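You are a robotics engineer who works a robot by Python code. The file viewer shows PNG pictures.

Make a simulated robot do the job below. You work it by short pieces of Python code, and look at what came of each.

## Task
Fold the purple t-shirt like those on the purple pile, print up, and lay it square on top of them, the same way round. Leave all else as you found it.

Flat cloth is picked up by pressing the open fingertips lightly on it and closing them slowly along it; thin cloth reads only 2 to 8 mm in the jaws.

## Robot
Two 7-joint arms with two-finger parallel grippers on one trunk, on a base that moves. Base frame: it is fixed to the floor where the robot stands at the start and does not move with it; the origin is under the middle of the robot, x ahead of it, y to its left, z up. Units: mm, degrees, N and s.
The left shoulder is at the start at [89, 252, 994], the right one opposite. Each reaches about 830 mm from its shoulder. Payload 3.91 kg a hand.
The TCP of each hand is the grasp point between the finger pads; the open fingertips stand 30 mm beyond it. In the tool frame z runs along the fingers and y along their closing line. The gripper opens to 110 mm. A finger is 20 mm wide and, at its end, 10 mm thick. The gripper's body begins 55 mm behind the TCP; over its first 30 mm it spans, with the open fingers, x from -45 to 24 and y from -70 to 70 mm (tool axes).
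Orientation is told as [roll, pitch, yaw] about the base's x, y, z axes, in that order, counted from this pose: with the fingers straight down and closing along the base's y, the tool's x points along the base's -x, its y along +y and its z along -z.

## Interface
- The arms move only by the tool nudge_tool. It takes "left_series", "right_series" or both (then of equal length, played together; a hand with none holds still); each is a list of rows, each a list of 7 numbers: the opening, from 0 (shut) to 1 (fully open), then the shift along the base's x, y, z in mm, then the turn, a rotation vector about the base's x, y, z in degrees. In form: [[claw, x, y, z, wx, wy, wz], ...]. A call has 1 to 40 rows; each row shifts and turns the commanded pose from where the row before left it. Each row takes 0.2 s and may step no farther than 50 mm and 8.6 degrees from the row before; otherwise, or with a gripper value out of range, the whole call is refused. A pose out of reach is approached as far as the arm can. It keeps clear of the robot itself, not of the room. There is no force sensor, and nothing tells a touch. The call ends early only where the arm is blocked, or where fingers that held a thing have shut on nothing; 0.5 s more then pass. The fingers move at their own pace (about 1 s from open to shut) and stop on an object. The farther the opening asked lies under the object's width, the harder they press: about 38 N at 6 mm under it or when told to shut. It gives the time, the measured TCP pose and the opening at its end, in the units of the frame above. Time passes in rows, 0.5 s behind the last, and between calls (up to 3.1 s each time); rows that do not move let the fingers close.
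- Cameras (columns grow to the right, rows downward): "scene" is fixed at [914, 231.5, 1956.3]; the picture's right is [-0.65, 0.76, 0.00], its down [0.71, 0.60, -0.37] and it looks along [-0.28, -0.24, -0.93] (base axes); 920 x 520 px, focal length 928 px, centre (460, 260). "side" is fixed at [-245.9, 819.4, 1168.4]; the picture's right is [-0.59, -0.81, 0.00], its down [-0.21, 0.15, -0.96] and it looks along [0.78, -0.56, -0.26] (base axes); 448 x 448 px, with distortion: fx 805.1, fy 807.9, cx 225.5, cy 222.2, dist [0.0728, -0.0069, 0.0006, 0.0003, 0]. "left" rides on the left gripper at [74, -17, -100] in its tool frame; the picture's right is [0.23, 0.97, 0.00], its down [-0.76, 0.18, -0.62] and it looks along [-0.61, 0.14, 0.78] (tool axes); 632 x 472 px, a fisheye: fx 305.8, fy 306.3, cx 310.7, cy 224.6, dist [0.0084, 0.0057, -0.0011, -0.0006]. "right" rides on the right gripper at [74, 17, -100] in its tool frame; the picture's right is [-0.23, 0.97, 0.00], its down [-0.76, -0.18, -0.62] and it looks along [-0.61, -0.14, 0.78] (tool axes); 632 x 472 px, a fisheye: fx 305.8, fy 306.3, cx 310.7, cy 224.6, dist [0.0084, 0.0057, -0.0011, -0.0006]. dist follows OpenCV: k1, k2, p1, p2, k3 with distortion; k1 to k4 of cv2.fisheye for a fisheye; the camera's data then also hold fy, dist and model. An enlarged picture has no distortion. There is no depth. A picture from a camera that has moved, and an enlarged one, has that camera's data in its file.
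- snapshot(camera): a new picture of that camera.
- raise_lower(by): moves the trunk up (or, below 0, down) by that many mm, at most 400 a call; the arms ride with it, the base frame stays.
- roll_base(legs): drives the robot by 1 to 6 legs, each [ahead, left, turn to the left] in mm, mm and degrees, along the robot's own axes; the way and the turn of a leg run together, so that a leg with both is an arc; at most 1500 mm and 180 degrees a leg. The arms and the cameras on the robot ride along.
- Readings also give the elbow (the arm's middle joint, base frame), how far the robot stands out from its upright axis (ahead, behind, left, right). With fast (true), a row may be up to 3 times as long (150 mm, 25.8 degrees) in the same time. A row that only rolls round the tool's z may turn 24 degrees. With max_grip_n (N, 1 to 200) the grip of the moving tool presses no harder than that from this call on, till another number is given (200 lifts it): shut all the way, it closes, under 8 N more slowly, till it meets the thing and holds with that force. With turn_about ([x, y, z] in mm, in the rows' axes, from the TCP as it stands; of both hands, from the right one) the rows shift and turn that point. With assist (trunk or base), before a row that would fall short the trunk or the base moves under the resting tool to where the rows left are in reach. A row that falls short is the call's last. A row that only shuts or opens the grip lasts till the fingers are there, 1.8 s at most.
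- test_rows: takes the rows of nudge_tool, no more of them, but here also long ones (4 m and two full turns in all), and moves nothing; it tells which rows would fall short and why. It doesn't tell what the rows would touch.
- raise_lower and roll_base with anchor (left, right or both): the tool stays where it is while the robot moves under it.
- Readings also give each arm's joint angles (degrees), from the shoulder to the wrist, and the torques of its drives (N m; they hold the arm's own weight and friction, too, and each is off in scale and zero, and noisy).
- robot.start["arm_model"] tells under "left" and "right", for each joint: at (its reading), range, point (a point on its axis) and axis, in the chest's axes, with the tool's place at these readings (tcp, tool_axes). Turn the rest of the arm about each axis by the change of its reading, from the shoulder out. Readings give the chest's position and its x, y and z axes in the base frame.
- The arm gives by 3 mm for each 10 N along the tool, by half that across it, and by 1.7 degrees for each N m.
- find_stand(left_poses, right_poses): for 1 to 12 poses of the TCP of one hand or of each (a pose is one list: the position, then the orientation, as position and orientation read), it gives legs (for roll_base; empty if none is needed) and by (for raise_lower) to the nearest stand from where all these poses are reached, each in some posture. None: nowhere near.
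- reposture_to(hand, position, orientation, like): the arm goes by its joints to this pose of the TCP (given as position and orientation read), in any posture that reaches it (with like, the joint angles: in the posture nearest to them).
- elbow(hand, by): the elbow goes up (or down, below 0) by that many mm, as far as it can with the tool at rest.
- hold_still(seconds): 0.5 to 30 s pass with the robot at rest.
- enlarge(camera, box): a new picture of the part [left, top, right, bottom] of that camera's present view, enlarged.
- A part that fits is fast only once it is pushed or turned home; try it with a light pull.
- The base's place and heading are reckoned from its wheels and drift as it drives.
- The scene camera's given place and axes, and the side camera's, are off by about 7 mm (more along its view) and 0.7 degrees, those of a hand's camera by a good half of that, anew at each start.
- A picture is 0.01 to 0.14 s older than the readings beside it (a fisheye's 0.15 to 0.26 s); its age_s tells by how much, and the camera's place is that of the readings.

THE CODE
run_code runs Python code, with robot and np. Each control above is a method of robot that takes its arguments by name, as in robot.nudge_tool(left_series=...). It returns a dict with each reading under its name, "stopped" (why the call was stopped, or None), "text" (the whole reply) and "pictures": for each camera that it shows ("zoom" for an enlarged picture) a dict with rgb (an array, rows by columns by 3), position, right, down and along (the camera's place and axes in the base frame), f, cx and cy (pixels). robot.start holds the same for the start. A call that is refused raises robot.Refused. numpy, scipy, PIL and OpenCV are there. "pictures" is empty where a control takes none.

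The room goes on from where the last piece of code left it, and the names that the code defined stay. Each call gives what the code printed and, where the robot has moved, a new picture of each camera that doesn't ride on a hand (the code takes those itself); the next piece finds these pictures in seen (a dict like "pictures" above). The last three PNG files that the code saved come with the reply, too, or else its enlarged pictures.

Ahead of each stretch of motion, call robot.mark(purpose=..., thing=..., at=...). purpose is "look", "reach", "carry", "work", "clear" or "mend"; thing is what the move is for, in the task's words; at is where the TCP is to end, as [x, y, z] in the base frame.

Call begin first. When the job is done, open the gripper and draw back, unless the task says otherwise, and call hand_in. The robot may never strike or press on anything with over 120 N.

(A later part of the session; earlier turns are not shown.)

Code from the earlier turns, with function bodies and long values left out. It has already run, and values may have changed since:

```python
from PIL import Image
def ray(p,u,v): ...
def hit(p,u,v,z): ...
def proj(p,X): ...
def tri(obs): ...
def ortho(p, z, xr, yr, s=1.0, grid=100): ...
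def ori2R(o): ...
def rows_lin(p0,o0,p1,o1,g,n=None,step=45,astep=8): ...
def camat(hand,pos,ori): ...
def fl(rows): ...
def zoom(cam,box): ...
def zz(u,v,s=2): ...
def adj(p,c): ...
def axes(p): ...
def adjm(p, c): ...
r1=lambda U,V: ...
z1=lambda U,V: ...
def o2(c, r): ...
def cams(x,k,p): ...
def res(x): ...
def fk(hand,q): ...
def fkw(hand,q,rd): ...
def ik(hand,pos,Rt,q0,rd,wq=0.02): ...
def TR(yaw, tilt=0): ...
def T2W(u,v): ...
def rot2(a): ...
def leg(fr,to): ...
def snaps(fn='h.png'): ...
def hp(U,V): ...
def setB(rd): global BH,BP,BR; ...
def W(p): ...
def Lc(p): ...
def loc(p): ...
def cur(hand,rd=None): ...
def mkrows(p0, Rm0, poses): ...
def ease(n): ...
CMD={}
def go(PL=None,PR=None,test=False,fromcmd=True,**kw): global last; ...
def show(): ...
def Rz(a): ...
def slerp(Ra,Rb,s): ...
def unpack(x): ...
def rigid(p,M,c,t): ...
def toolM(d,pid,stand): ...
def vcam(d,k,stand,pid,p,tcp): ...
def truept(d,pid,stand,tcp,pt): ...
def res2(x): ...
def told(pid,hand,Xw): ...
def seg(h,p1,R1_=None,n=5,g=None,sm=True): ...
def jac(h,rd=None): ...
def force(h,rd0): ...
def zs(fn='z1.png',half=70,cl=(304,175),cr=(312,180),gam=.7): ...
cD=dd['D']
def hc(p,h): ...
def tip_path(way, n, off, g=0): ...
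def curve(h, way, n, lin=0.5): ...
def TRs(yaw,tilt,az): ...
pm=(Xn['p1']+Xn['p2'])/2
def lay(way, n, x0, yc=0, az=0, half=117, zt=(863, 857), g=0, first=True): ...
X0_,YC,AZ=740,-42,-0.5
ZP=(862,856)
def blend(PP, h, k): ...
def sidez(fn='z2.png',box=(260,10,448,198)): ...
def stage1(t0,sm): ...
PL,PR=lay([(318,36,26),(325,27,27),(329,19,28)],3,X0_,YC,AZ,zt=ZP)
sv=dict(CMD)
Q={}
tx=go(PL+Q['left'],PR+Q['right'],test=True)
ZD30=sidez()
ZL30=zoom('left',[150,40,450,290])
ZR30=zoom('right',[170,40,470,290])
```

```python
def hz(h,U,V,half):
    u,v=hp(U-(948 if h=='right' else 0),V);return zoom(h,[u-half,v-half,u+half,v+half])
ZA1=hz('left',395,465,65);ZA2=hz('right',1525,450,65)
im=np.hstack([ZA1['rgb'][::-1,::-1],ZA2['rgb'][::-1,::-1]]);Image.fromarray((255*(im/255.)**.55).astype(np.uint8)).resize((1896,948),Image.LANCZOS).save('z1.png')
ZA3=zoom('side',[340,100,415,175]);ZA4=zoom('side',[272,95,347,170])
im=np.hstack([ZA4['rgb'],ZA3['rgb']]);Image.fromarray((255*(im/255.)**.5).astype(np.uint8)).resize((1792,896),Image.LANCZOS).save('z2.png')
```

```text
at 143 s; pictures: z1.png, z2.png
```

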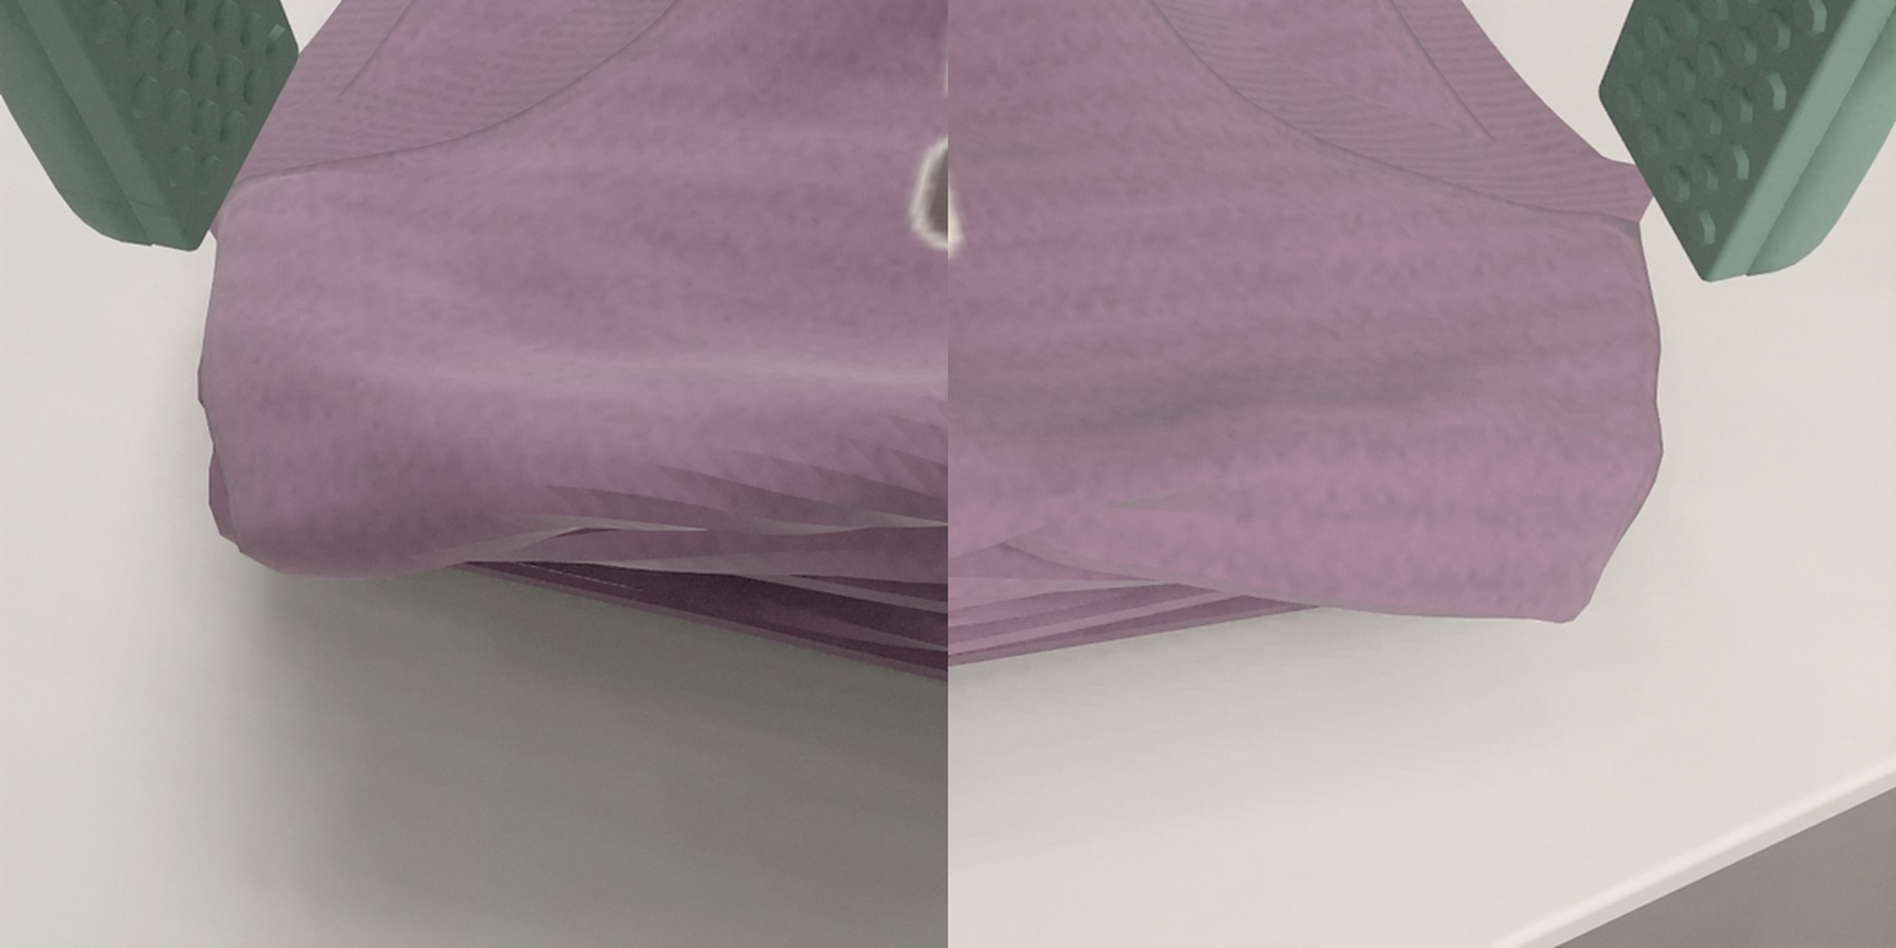

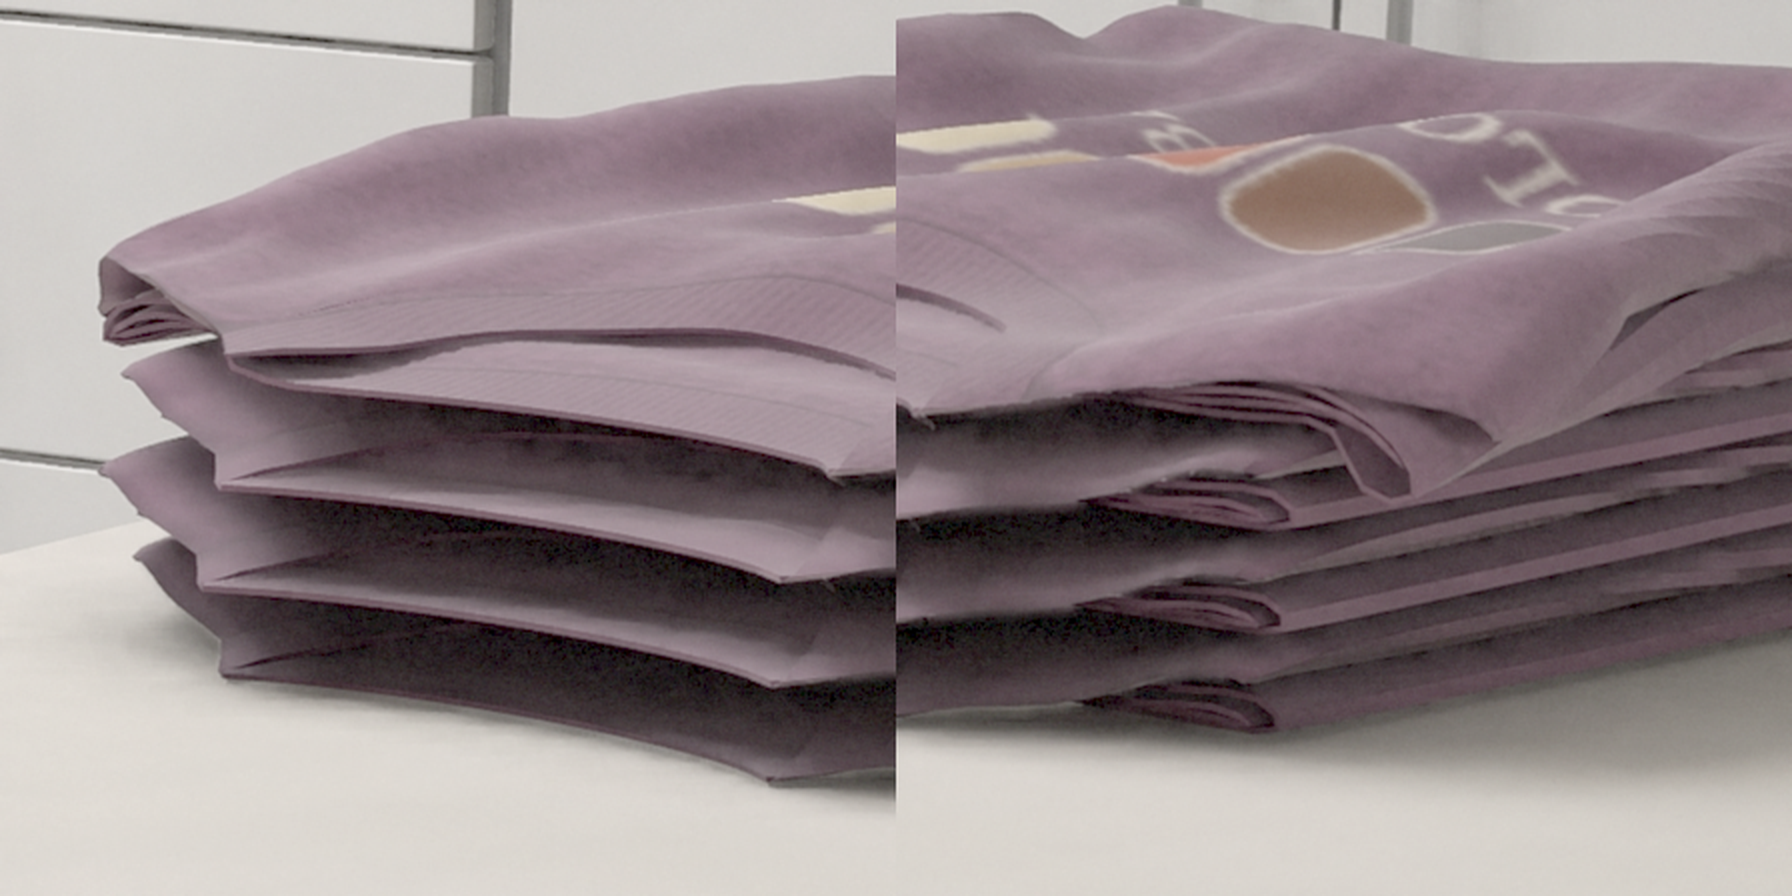

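```python
# side camera into the present robot frame by way of the pile
Mz=Rz(-0.5-(8.0+90));pmw=np.array([pm[0],pm[1],0])
def sideloc(z):
    q=adjm(z,cD);q=rigid(q,Mz,pmw,np.array([739,-44,0])-pmw);return q
A3=sideloc(ZA3);A4=sideloc(ZA4);A1=hc(ZA1,'left');A2=hc(ZA2,'right');ZLc=hc(ZL30,'left');ZRc=hc(ZR30,'right')
f1=lambda U,V:(632-U/1.5,632-V/1.5)
print('L shoulder',tri([(A3,(1497-896)/2,440/2),(A1,*f1(245,555))]))
print('L hem',tri([(A3,(1408-896)/2,494/2),(A1,*f1(216,530))]))
print('R shoulder',tri([(A4,100/2,310/2),(A2,*f1(1570-948,620))]),tri([(A4,102/2,260/2),(A2,*f1(1662-948,455))]))
def oz(zc,z,c,r): return (zc,*proj(zc,[820-r/2,170-c/2,z]))
for nm,l,r in [('neckR',(560,180),(1430-840,182)),('red',(432,545),(1240-840,538)),('brown',(358,547),(1183-840,545)),('black',(284,548),(1122-840,546)),('yellow',(488,543),(1316-840,541)),('cream',(567,542),(1382-840,539)),('collar',(408,382),(1243-840,378)),('on',(368,724),(1160-840,722)),('C',(247,654),(1078-840,652)),('R',(592,650),(1416-840,647))]:
    print(nm,tri([oz(ZLc,880,*l),oz(ZRc,874,*r)]))
for nm,uv in[('pile hem L',((1288-896)/2,527/2))]:
    o,d=ray(A3,*uv);print(nm,(o+d*(690-o[0])/d[0]).round())
o,d=ray(A4,122/2,374/2);print('pile sh R',(o+d*(705-o[0])/d[0]).round())
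ZDc=sideloc(ZD30)
for nm,uv,y in[('left ridge',(780,479),65),('right ridge',(400,436),-150),('right ridge',(250,453),-160),('fold L',(875,467),85),('fold R',(497,432),-165)]:
    o,d=ray(ZDc,uv[0]*448/900,uv[1]*448/900);print(nm,(o+d*(y-o[1])/d[1]).round())
```

```text
L shoulder (array([679.1, 126.4, 863.5]), [np.float64(4.0), np.float64(4.0)])
L hem (array([693.2, 117.9, 853.2]), [np.float64(2.9), np.float64(2.9)])
R shoulder (array([ 671.4, -210.3,  861.4]), [np.float64(1.1), np.float64(1.1)]) (array([ 696.6, -187.8,  876.9]), [np.float64(1.2), np.float64(1.2)])
neckR (array([ 735.3, -120.9,  868.7]), [np.float64(2.1), np.float64(2.1)])
red (array([547.8, -40.9, 885.8]), [np.float64(1.1), np.float64(1.1)])
brown (array([546.4,  -8.3, 880.8]), [np.float64(0.0), np.float64(0.0)])
black (array([546.5,  25.9, 876.8]), [np.float64(0.0), np.float64(0.0)])
yellow (array([548.4, -73.3, 880.7]), [np.float64(0.0), np.float64(0.0)])
cream (array([ 548.5, -108.5,  884.6]), [np.float64(0.2), np.float64(0.2)])
collar (array([629.5, -35.4, 878.3]), [np.float64(0.2), np.float64(0.2)])
on (array([459.9,  -6.2, 889.7]), [np.float64(0.6), np.float64(0.6)])
C (array([493.5,  45.7, 878.6]), [np.float64(0.5), np.float64(0.5)])
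R (array([ 495.7, -123.4,  882.3]), [np.float64(0.7), np.float64(0.7)])
pile hem L [690.  92. 842.]
pile sh R [ 705. -173.  855.]
left ridge [445.  65. 894.]
right ridge [ 488. -150.  901.]
right ridge [ 606. -160.  901.]
fold L [385.  85. 897.]
fold R [ 377. -165.  893.]
at 143 s; pictures: none, as the robot has not moved
```

```python
DZ={'left':3.,'right':-2.};YM=-41.5
def tp(h,x,w,z,tilt=12):
    sg=1 if h=='left' else -1;Rm=TRs(-90*sg,tilt,AZ)
    return np.array([x,YM+sg*w,z+DZ[h]])-Rm@[0,0,30],Rm
A={};B={};sv=dict(CMD)
for h in('left','right'):
    A[h]=curve(h,[(*tp(h,630,208,950,10),.3),(*tp(h,668,198,875),.18),(*tp(h,670,190,847),.18)],10)
    CMD[h]=(A[h][-1][1],A[h][-1][2])
    B[h]=curve(h,[(*tp(h,670,160,847),.18),(*tp(h,670,149,851),.18)],6)
CMD.update(sv)
tx=go(A['left']+B['left'],A['right']+B['right'],test=True);print(tx)
if tx.startswith('every'):
    robot.mark(purpose='work',thing='purple t-shirt',at=W(B['left'][-1][1]).tolist())
    go(A['left']+B['left'],A['right']+B['right']);L31,R31=snaps();_=sidez()
```

```text
every row is in reach
t 147.3 stopped None {"left joints allow a turn about the tool's z of": [300.0, -40.0], "right joints allow a turn about the tool's z of": [40.0, -300.0]} chest [  36.1    2.4 1178. ]
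  left [664.4 108.3 883.9] gap 20.4 err [0.6 0.7 0.6] [ 0.3  0.3 -0.1] q [103.0, 12.0, -88.0, 54.0, -106.0, 75.0, 133.0] tq [15.2, -1.47, 6.1, 0.94, 0.24, -0.48, 0.22]
  right [ 665.5 -191.7  879.2] gap 19.7 err [ 1.7 -1.2  0.9] [-0.1  0.3 -0. ] q [101.0, 23.0, -86.0, 60.0, -107.0, 74.0, 129.0] tq [19.68, -2.42, 6.62, 1.83, 0.49, -0.69, -0.06]
at 147 s; pictures: scene, side, h.png, z2.png
```

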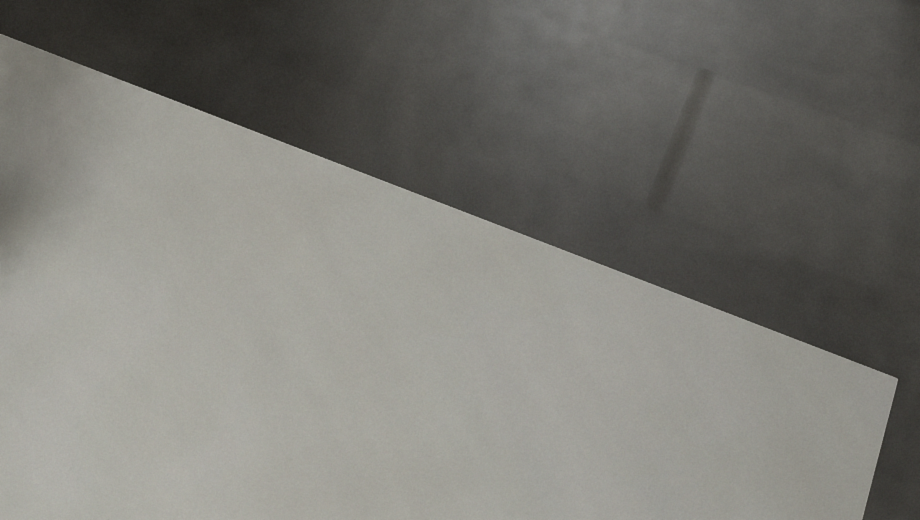

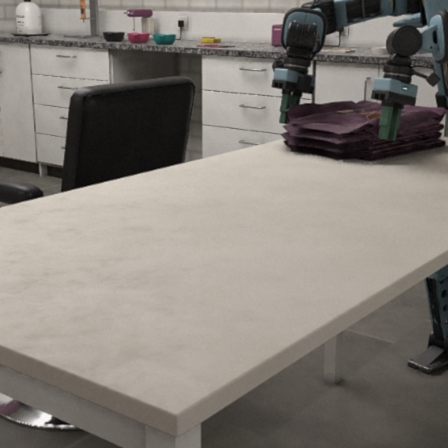

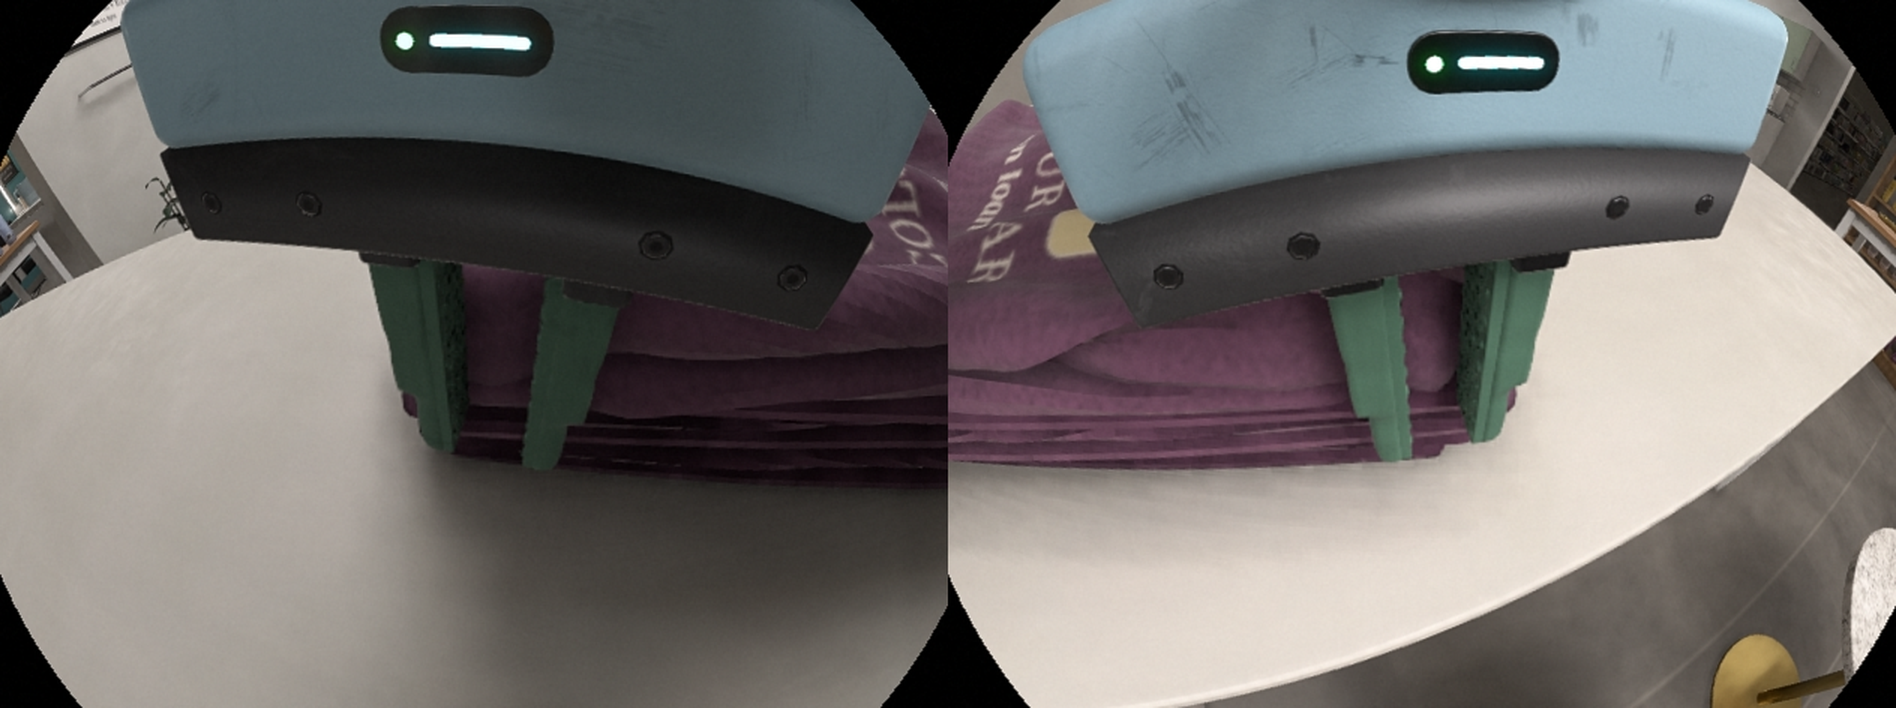

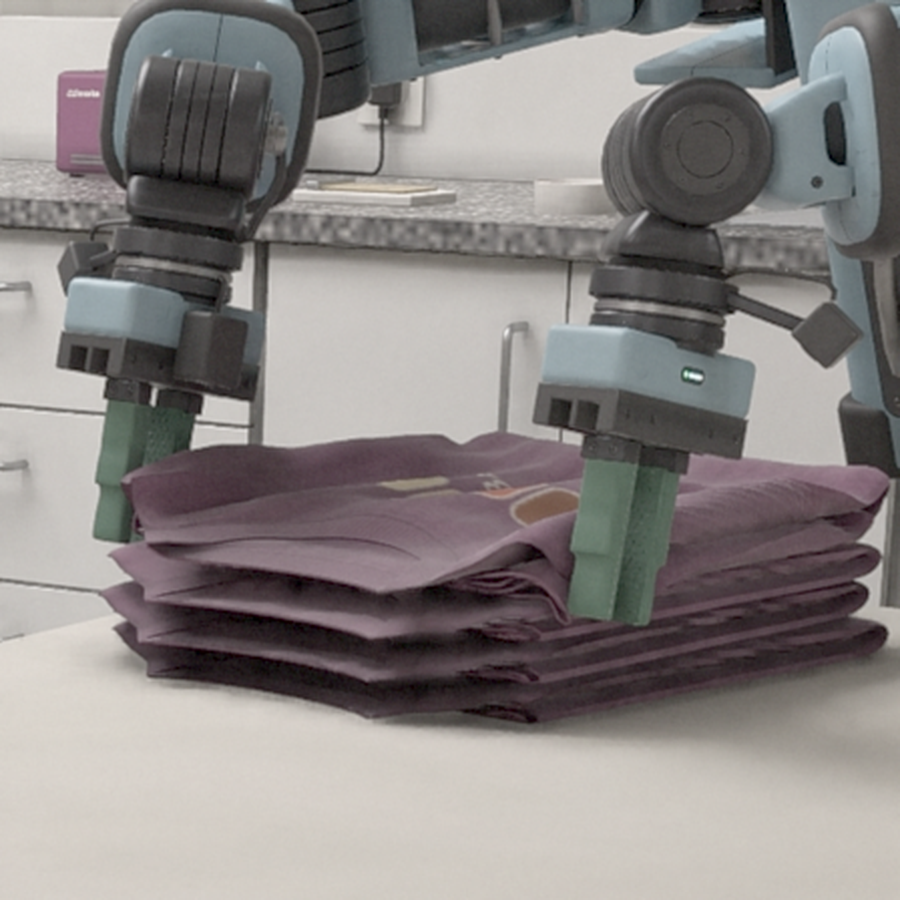

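```python
PL=seg('left',tp('left',670,135,858)[0],n=4,g=.18);PR=seg('right',tp('right',670,138,857)[0],n=4,g=.18)
tx=go(PL,PR,test=True);print(tx)
if tx.startswith('every'):
    go(PL,PR);L32,R32=snaps();_=sidez()
```

```text
every row is in reach
t 148.9 stopped None {"left joints allow a turn about the tool's z of": [300.0, -40.0], "right joints allow a turn about the tool's z of": [40.0, -300.0]} chest [  35.7    2.3 1177.9]
  left [663.   92.7 891.6] gap 20.1 err [-0.8 -0.9  1.3] [0.  0.1 0.1] q [103.0, 10.0, -88.0, 53.0, -106.0, 76.0, 135.0] tq [13.98, 0.44, 4.98, 0.21, -0.2, -0.16, 0.21]
  right [ 663.7 -179.4  884.8] gap 19.7 err [-0.   0.1  0.5] [-0.  -0.   0.2] q [102.0, 22.0, -86.0, 61.0, -107.0, 75.0, 130.0] tq [19.84, 0.56, 6.33, 1.34, 0.05, -0.53, 0.05]
at 150 s; pictures: scene, side, h.png, z2.png
```

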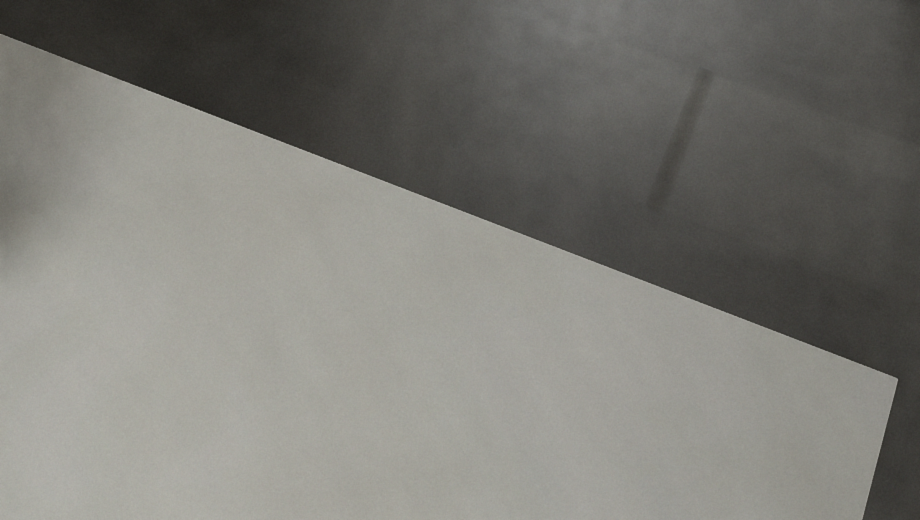

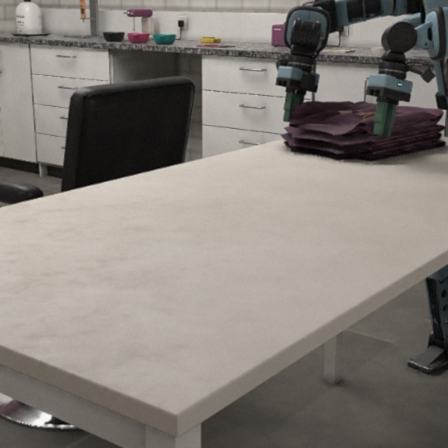

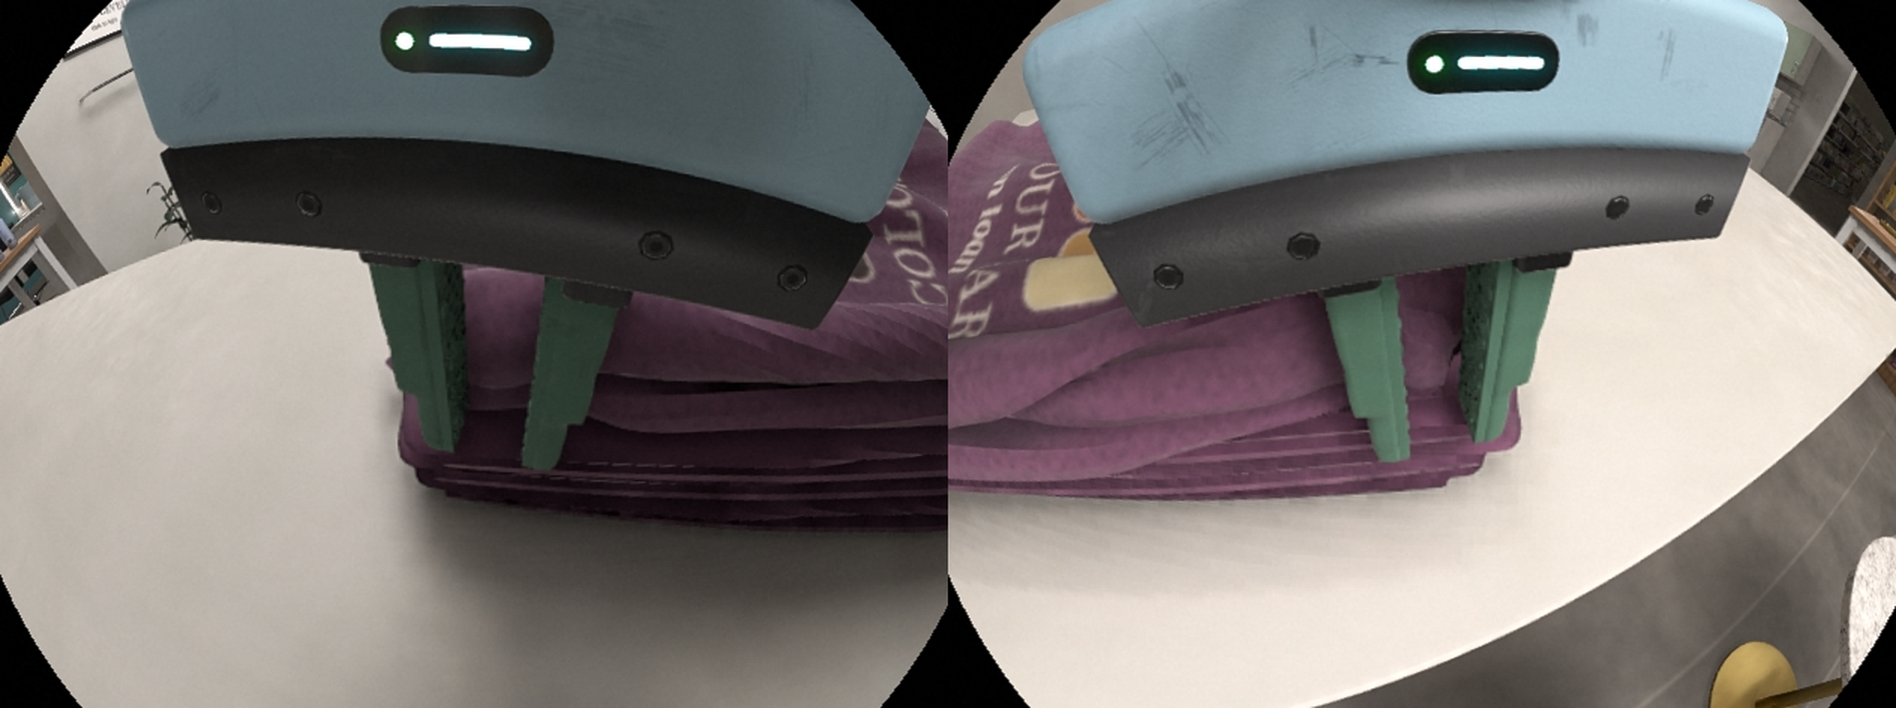

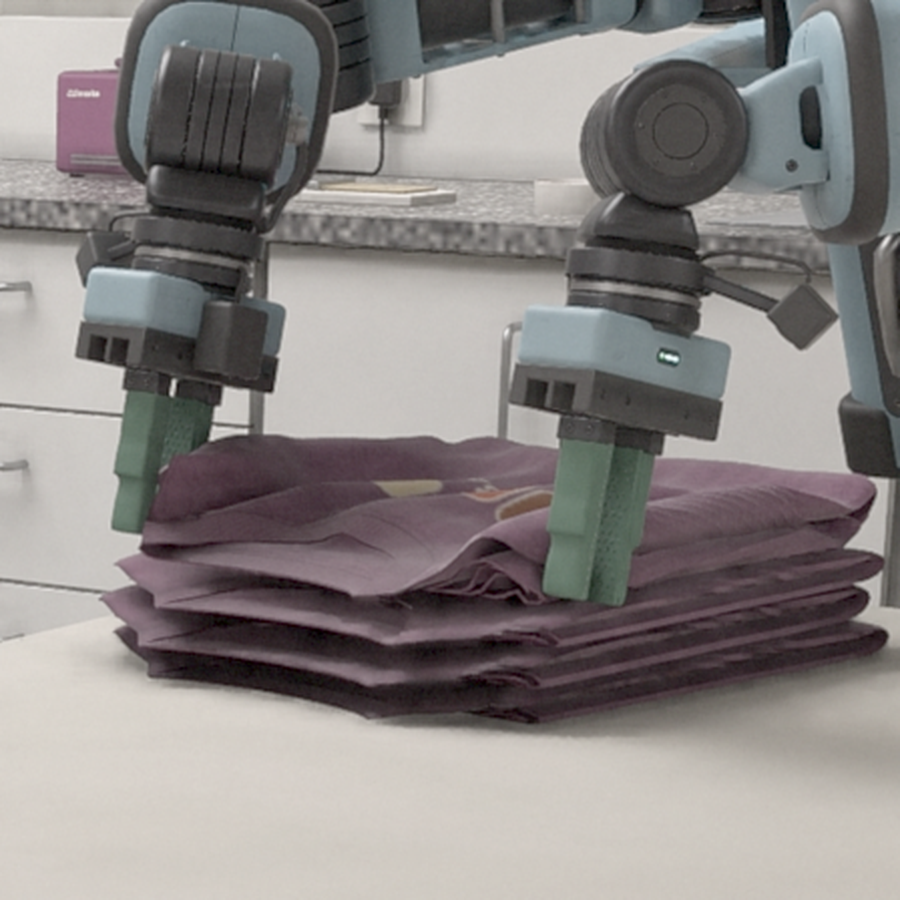

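```python
Q={}
for h,sg in(('left',1),('right',-1)):
    Q[h]=curve(h,[(*tp(h,670,158,861),.18),(*tp(h,665,190,885),.25),(np.array([540,YC+sg*200,1140]),TRs(-90*sg,5,AZ),1)],16,lin=.3)
tx=go(Q['left'],Q['right'],test=True);print(tx)
if tx.startswith('every'):
    robot.mark(purpose='clear',thing='purple t-shirt',at=W([540,YC+200,1140]).tolist())
    go(Q['left'],Q['right']);L33,R33=snaps();ZD33=sidez()
    ZL33=zoom('left',[150,20,450,290]);ZR33=zoom('right',[170,20,470,290])
    Image.fromarray(np.hstack([ortho(hc(ZL33,'left'),876,(320,820),(-250,170),2,50),ortho(hc(ZR33,'right'),872,(320,820),(-250,170),2,50)])).save('o.png')
```

```text
every row is in reach
t 153.6 stopped None {"left joints allow a turn about the tool's z of": [320.0, -20.0], "right joints allow a turn about the tool's z of": [30.0, -310.0]} chest [  36.1    2.3 1178. ]
  left [ 540.6  157.7 1139.9] gap 110.2 err [ 0.6 -0.3 -0.1] [-0.1 -0.2 -0.1] q [127.0, 30.0, -83.0, 87.0, -83.0, 102.0, 148.0] tq [12.33, -0.29, 6.99, -1.6, -0.16, 0.1, 0.2]
  right [ 540.2 -243.2 1140.1] gap 109.5 err [ 0.2 -1.2  0.1] [ 0.2 -0.   0. ] q [127.0, 42.0, -83.0, 90.0, -83.0, 103.0, 140.0] tq [17.2, -2.32, 7.59, -1.47, -0.01, -0.01, -0.01]
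at 154 s; pictures: scene, side, h.png, z2.png, o.png
```

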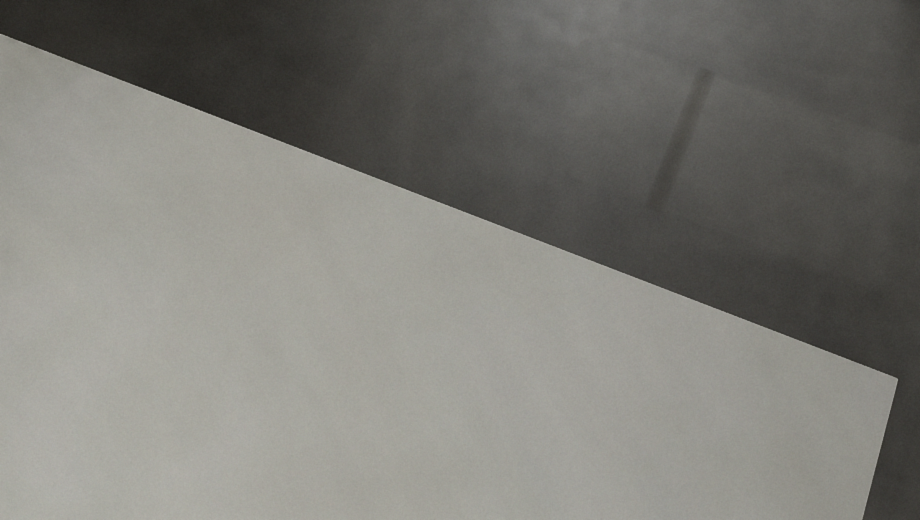

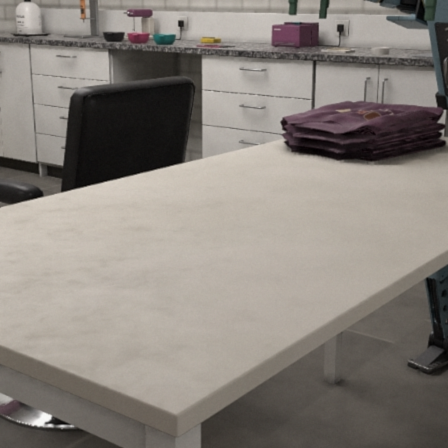

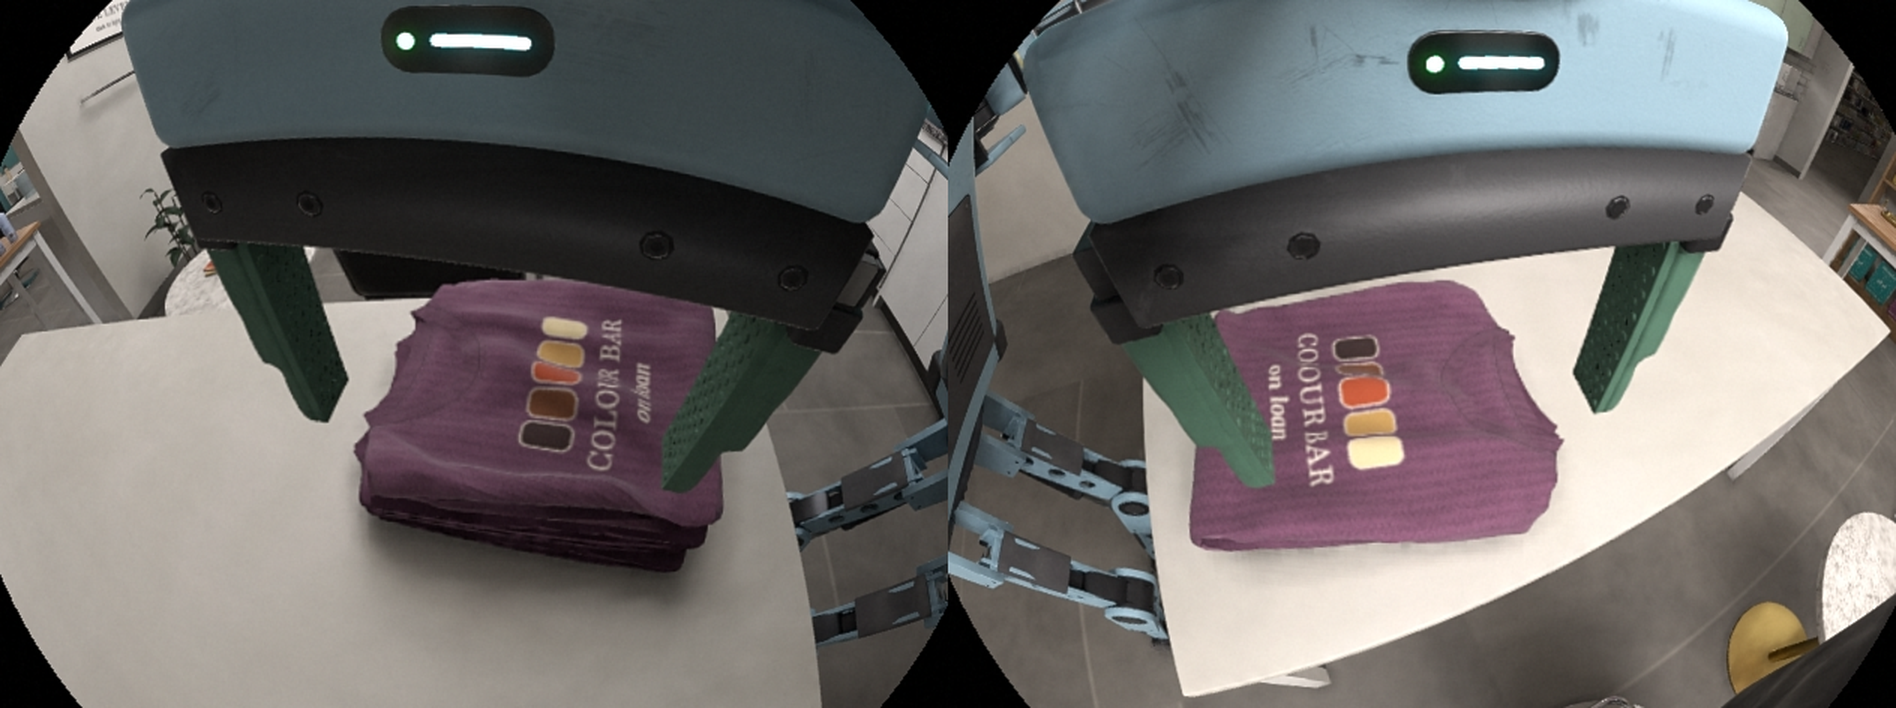

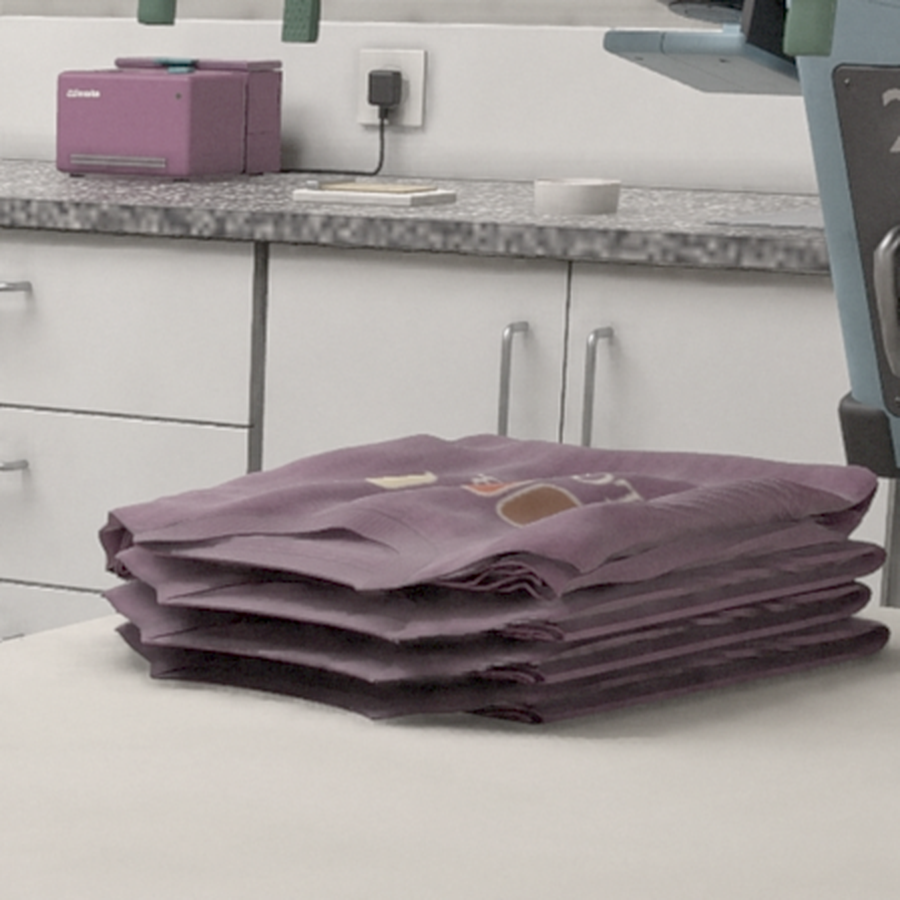

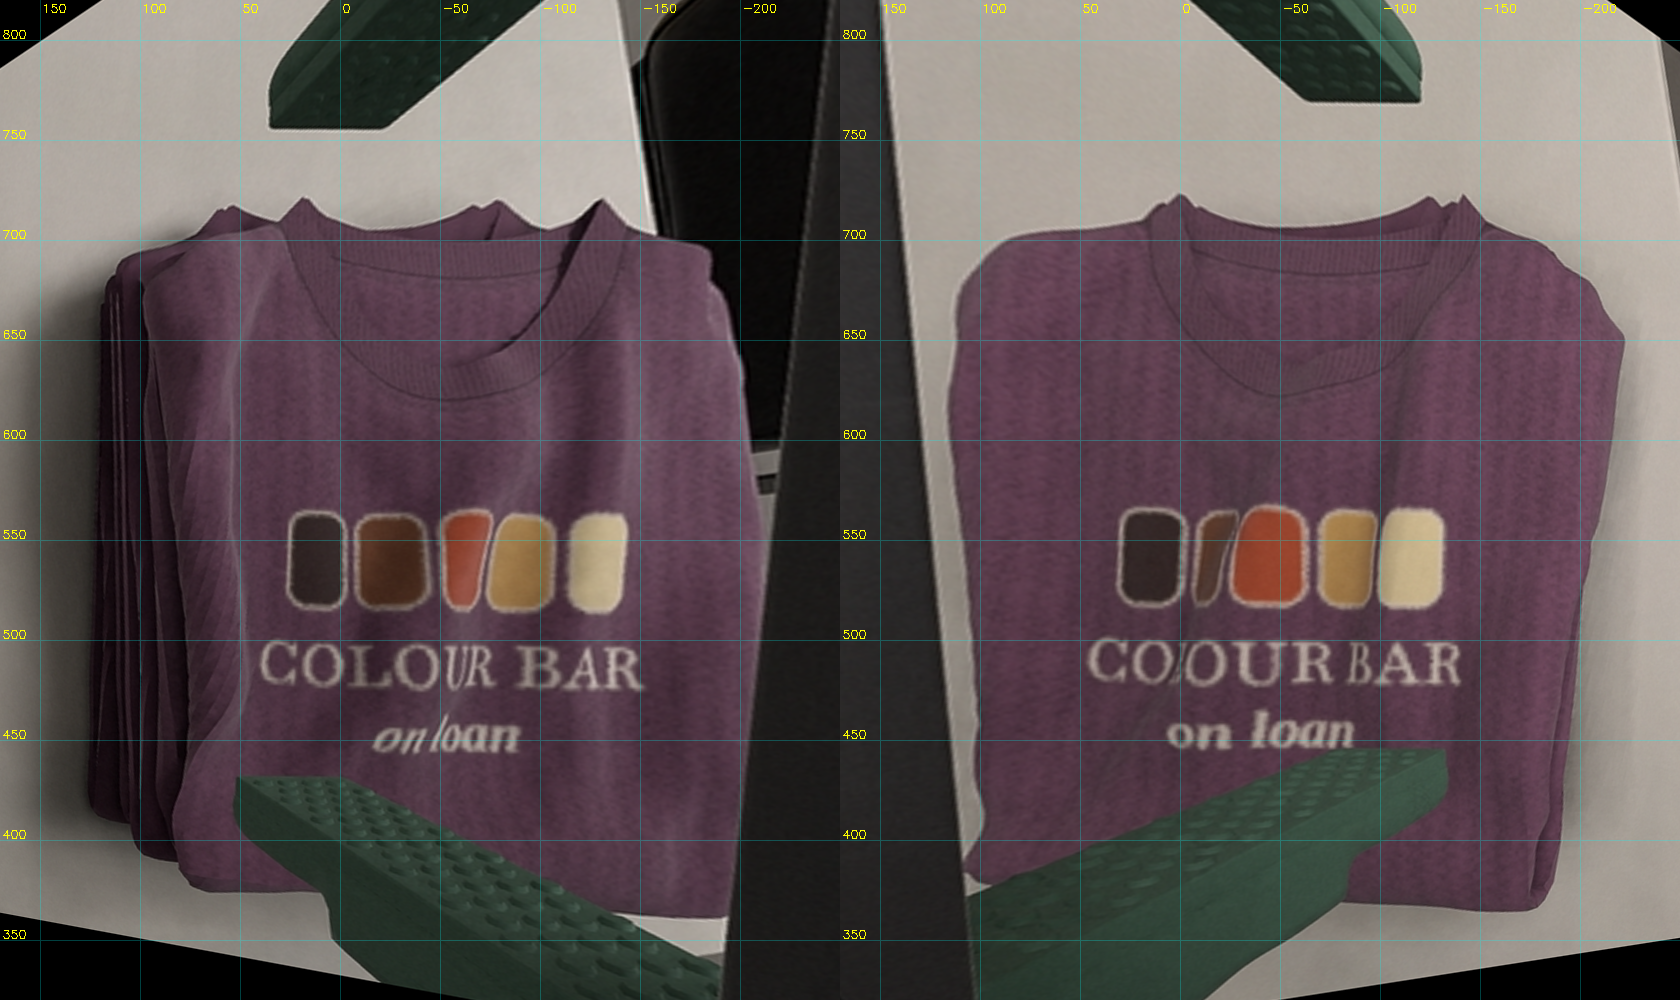

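```python
ZA1=hz('left',430,480,65);ZA2=hz('right',1490,480,65)
im=np.hstack([ZA1['rgb'][::-1,::-1],ZA2['rgb'][::-1,::-1]]);Image.fromarray((255*(im/255.)**.55).astype(np.uint8)).resize((1896,948),Image.LANCZOS).save('z1.png')
ZA3=zoom('side',[340,100,415,175]);ZA4=zoom('side',[272,95,347,170])
im=np.hstack([ZA4['rgb'],ZA3['rgb']]);Image.fromarray((255*(im/255.)**.5).astype(np.uint8)).resize((1792,896),Image.LANCZOS).save('z2.png')
ZLc=hc(ZL33,'left');ZRc=hc(ZR33,'right')
for nm,l,r in [('neckR',(603,199),(1464-840,194)),('neckL',(304,197),(1180-840,194)),('red',(466,560),(1270-840,556)),('black',(317,560),(1152-840,557)),('cream',(598,563),(1411-840,558)),('collar',(448,400),(1282-840,396)),('pile neckR',(498,200),(1429-840,197))]:
    print(nm,tri([oz(ZLc,876,*l),oz(ZRc,872,*r)]))
Z5=zoom('side',[373,90,448,165]);Image.fromarray((255*(Z5['rgb']/255.)**.5).astype(np.uint8)).resize((896,896),Image.LANCZOS).save('z3.png')
```

```text
neckR (array([ 725.3, -140. ,  867.8]), [np.float64(0.1), np.float64(0.1)])
neckL (array([729.4,   9.3, 861.4]), [np.float64(0.3), np.float64(0.3)])
red (array([540.2, -55.3, 885.5]), [np.float64(0.8), np.float64(0.8)])
black (array([540.6,  11. , 875.2]), [np.float64(0.6), np.float64(0.6)])
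cream (array([ 539.1, -121.9,  883.3]), [np.float64(1.0), np.float64(1.0)])
collar (array([620.4, -54.1, 876. ]), [np.float64(0.4), np.float64(0.4)])
pile neckR (array([ 738.8, -108.4,  842.1]), [np.float64(0.1), np.float64(0.1)])
at 154 s; pictures: z1.png, z2.png, z3.png
```

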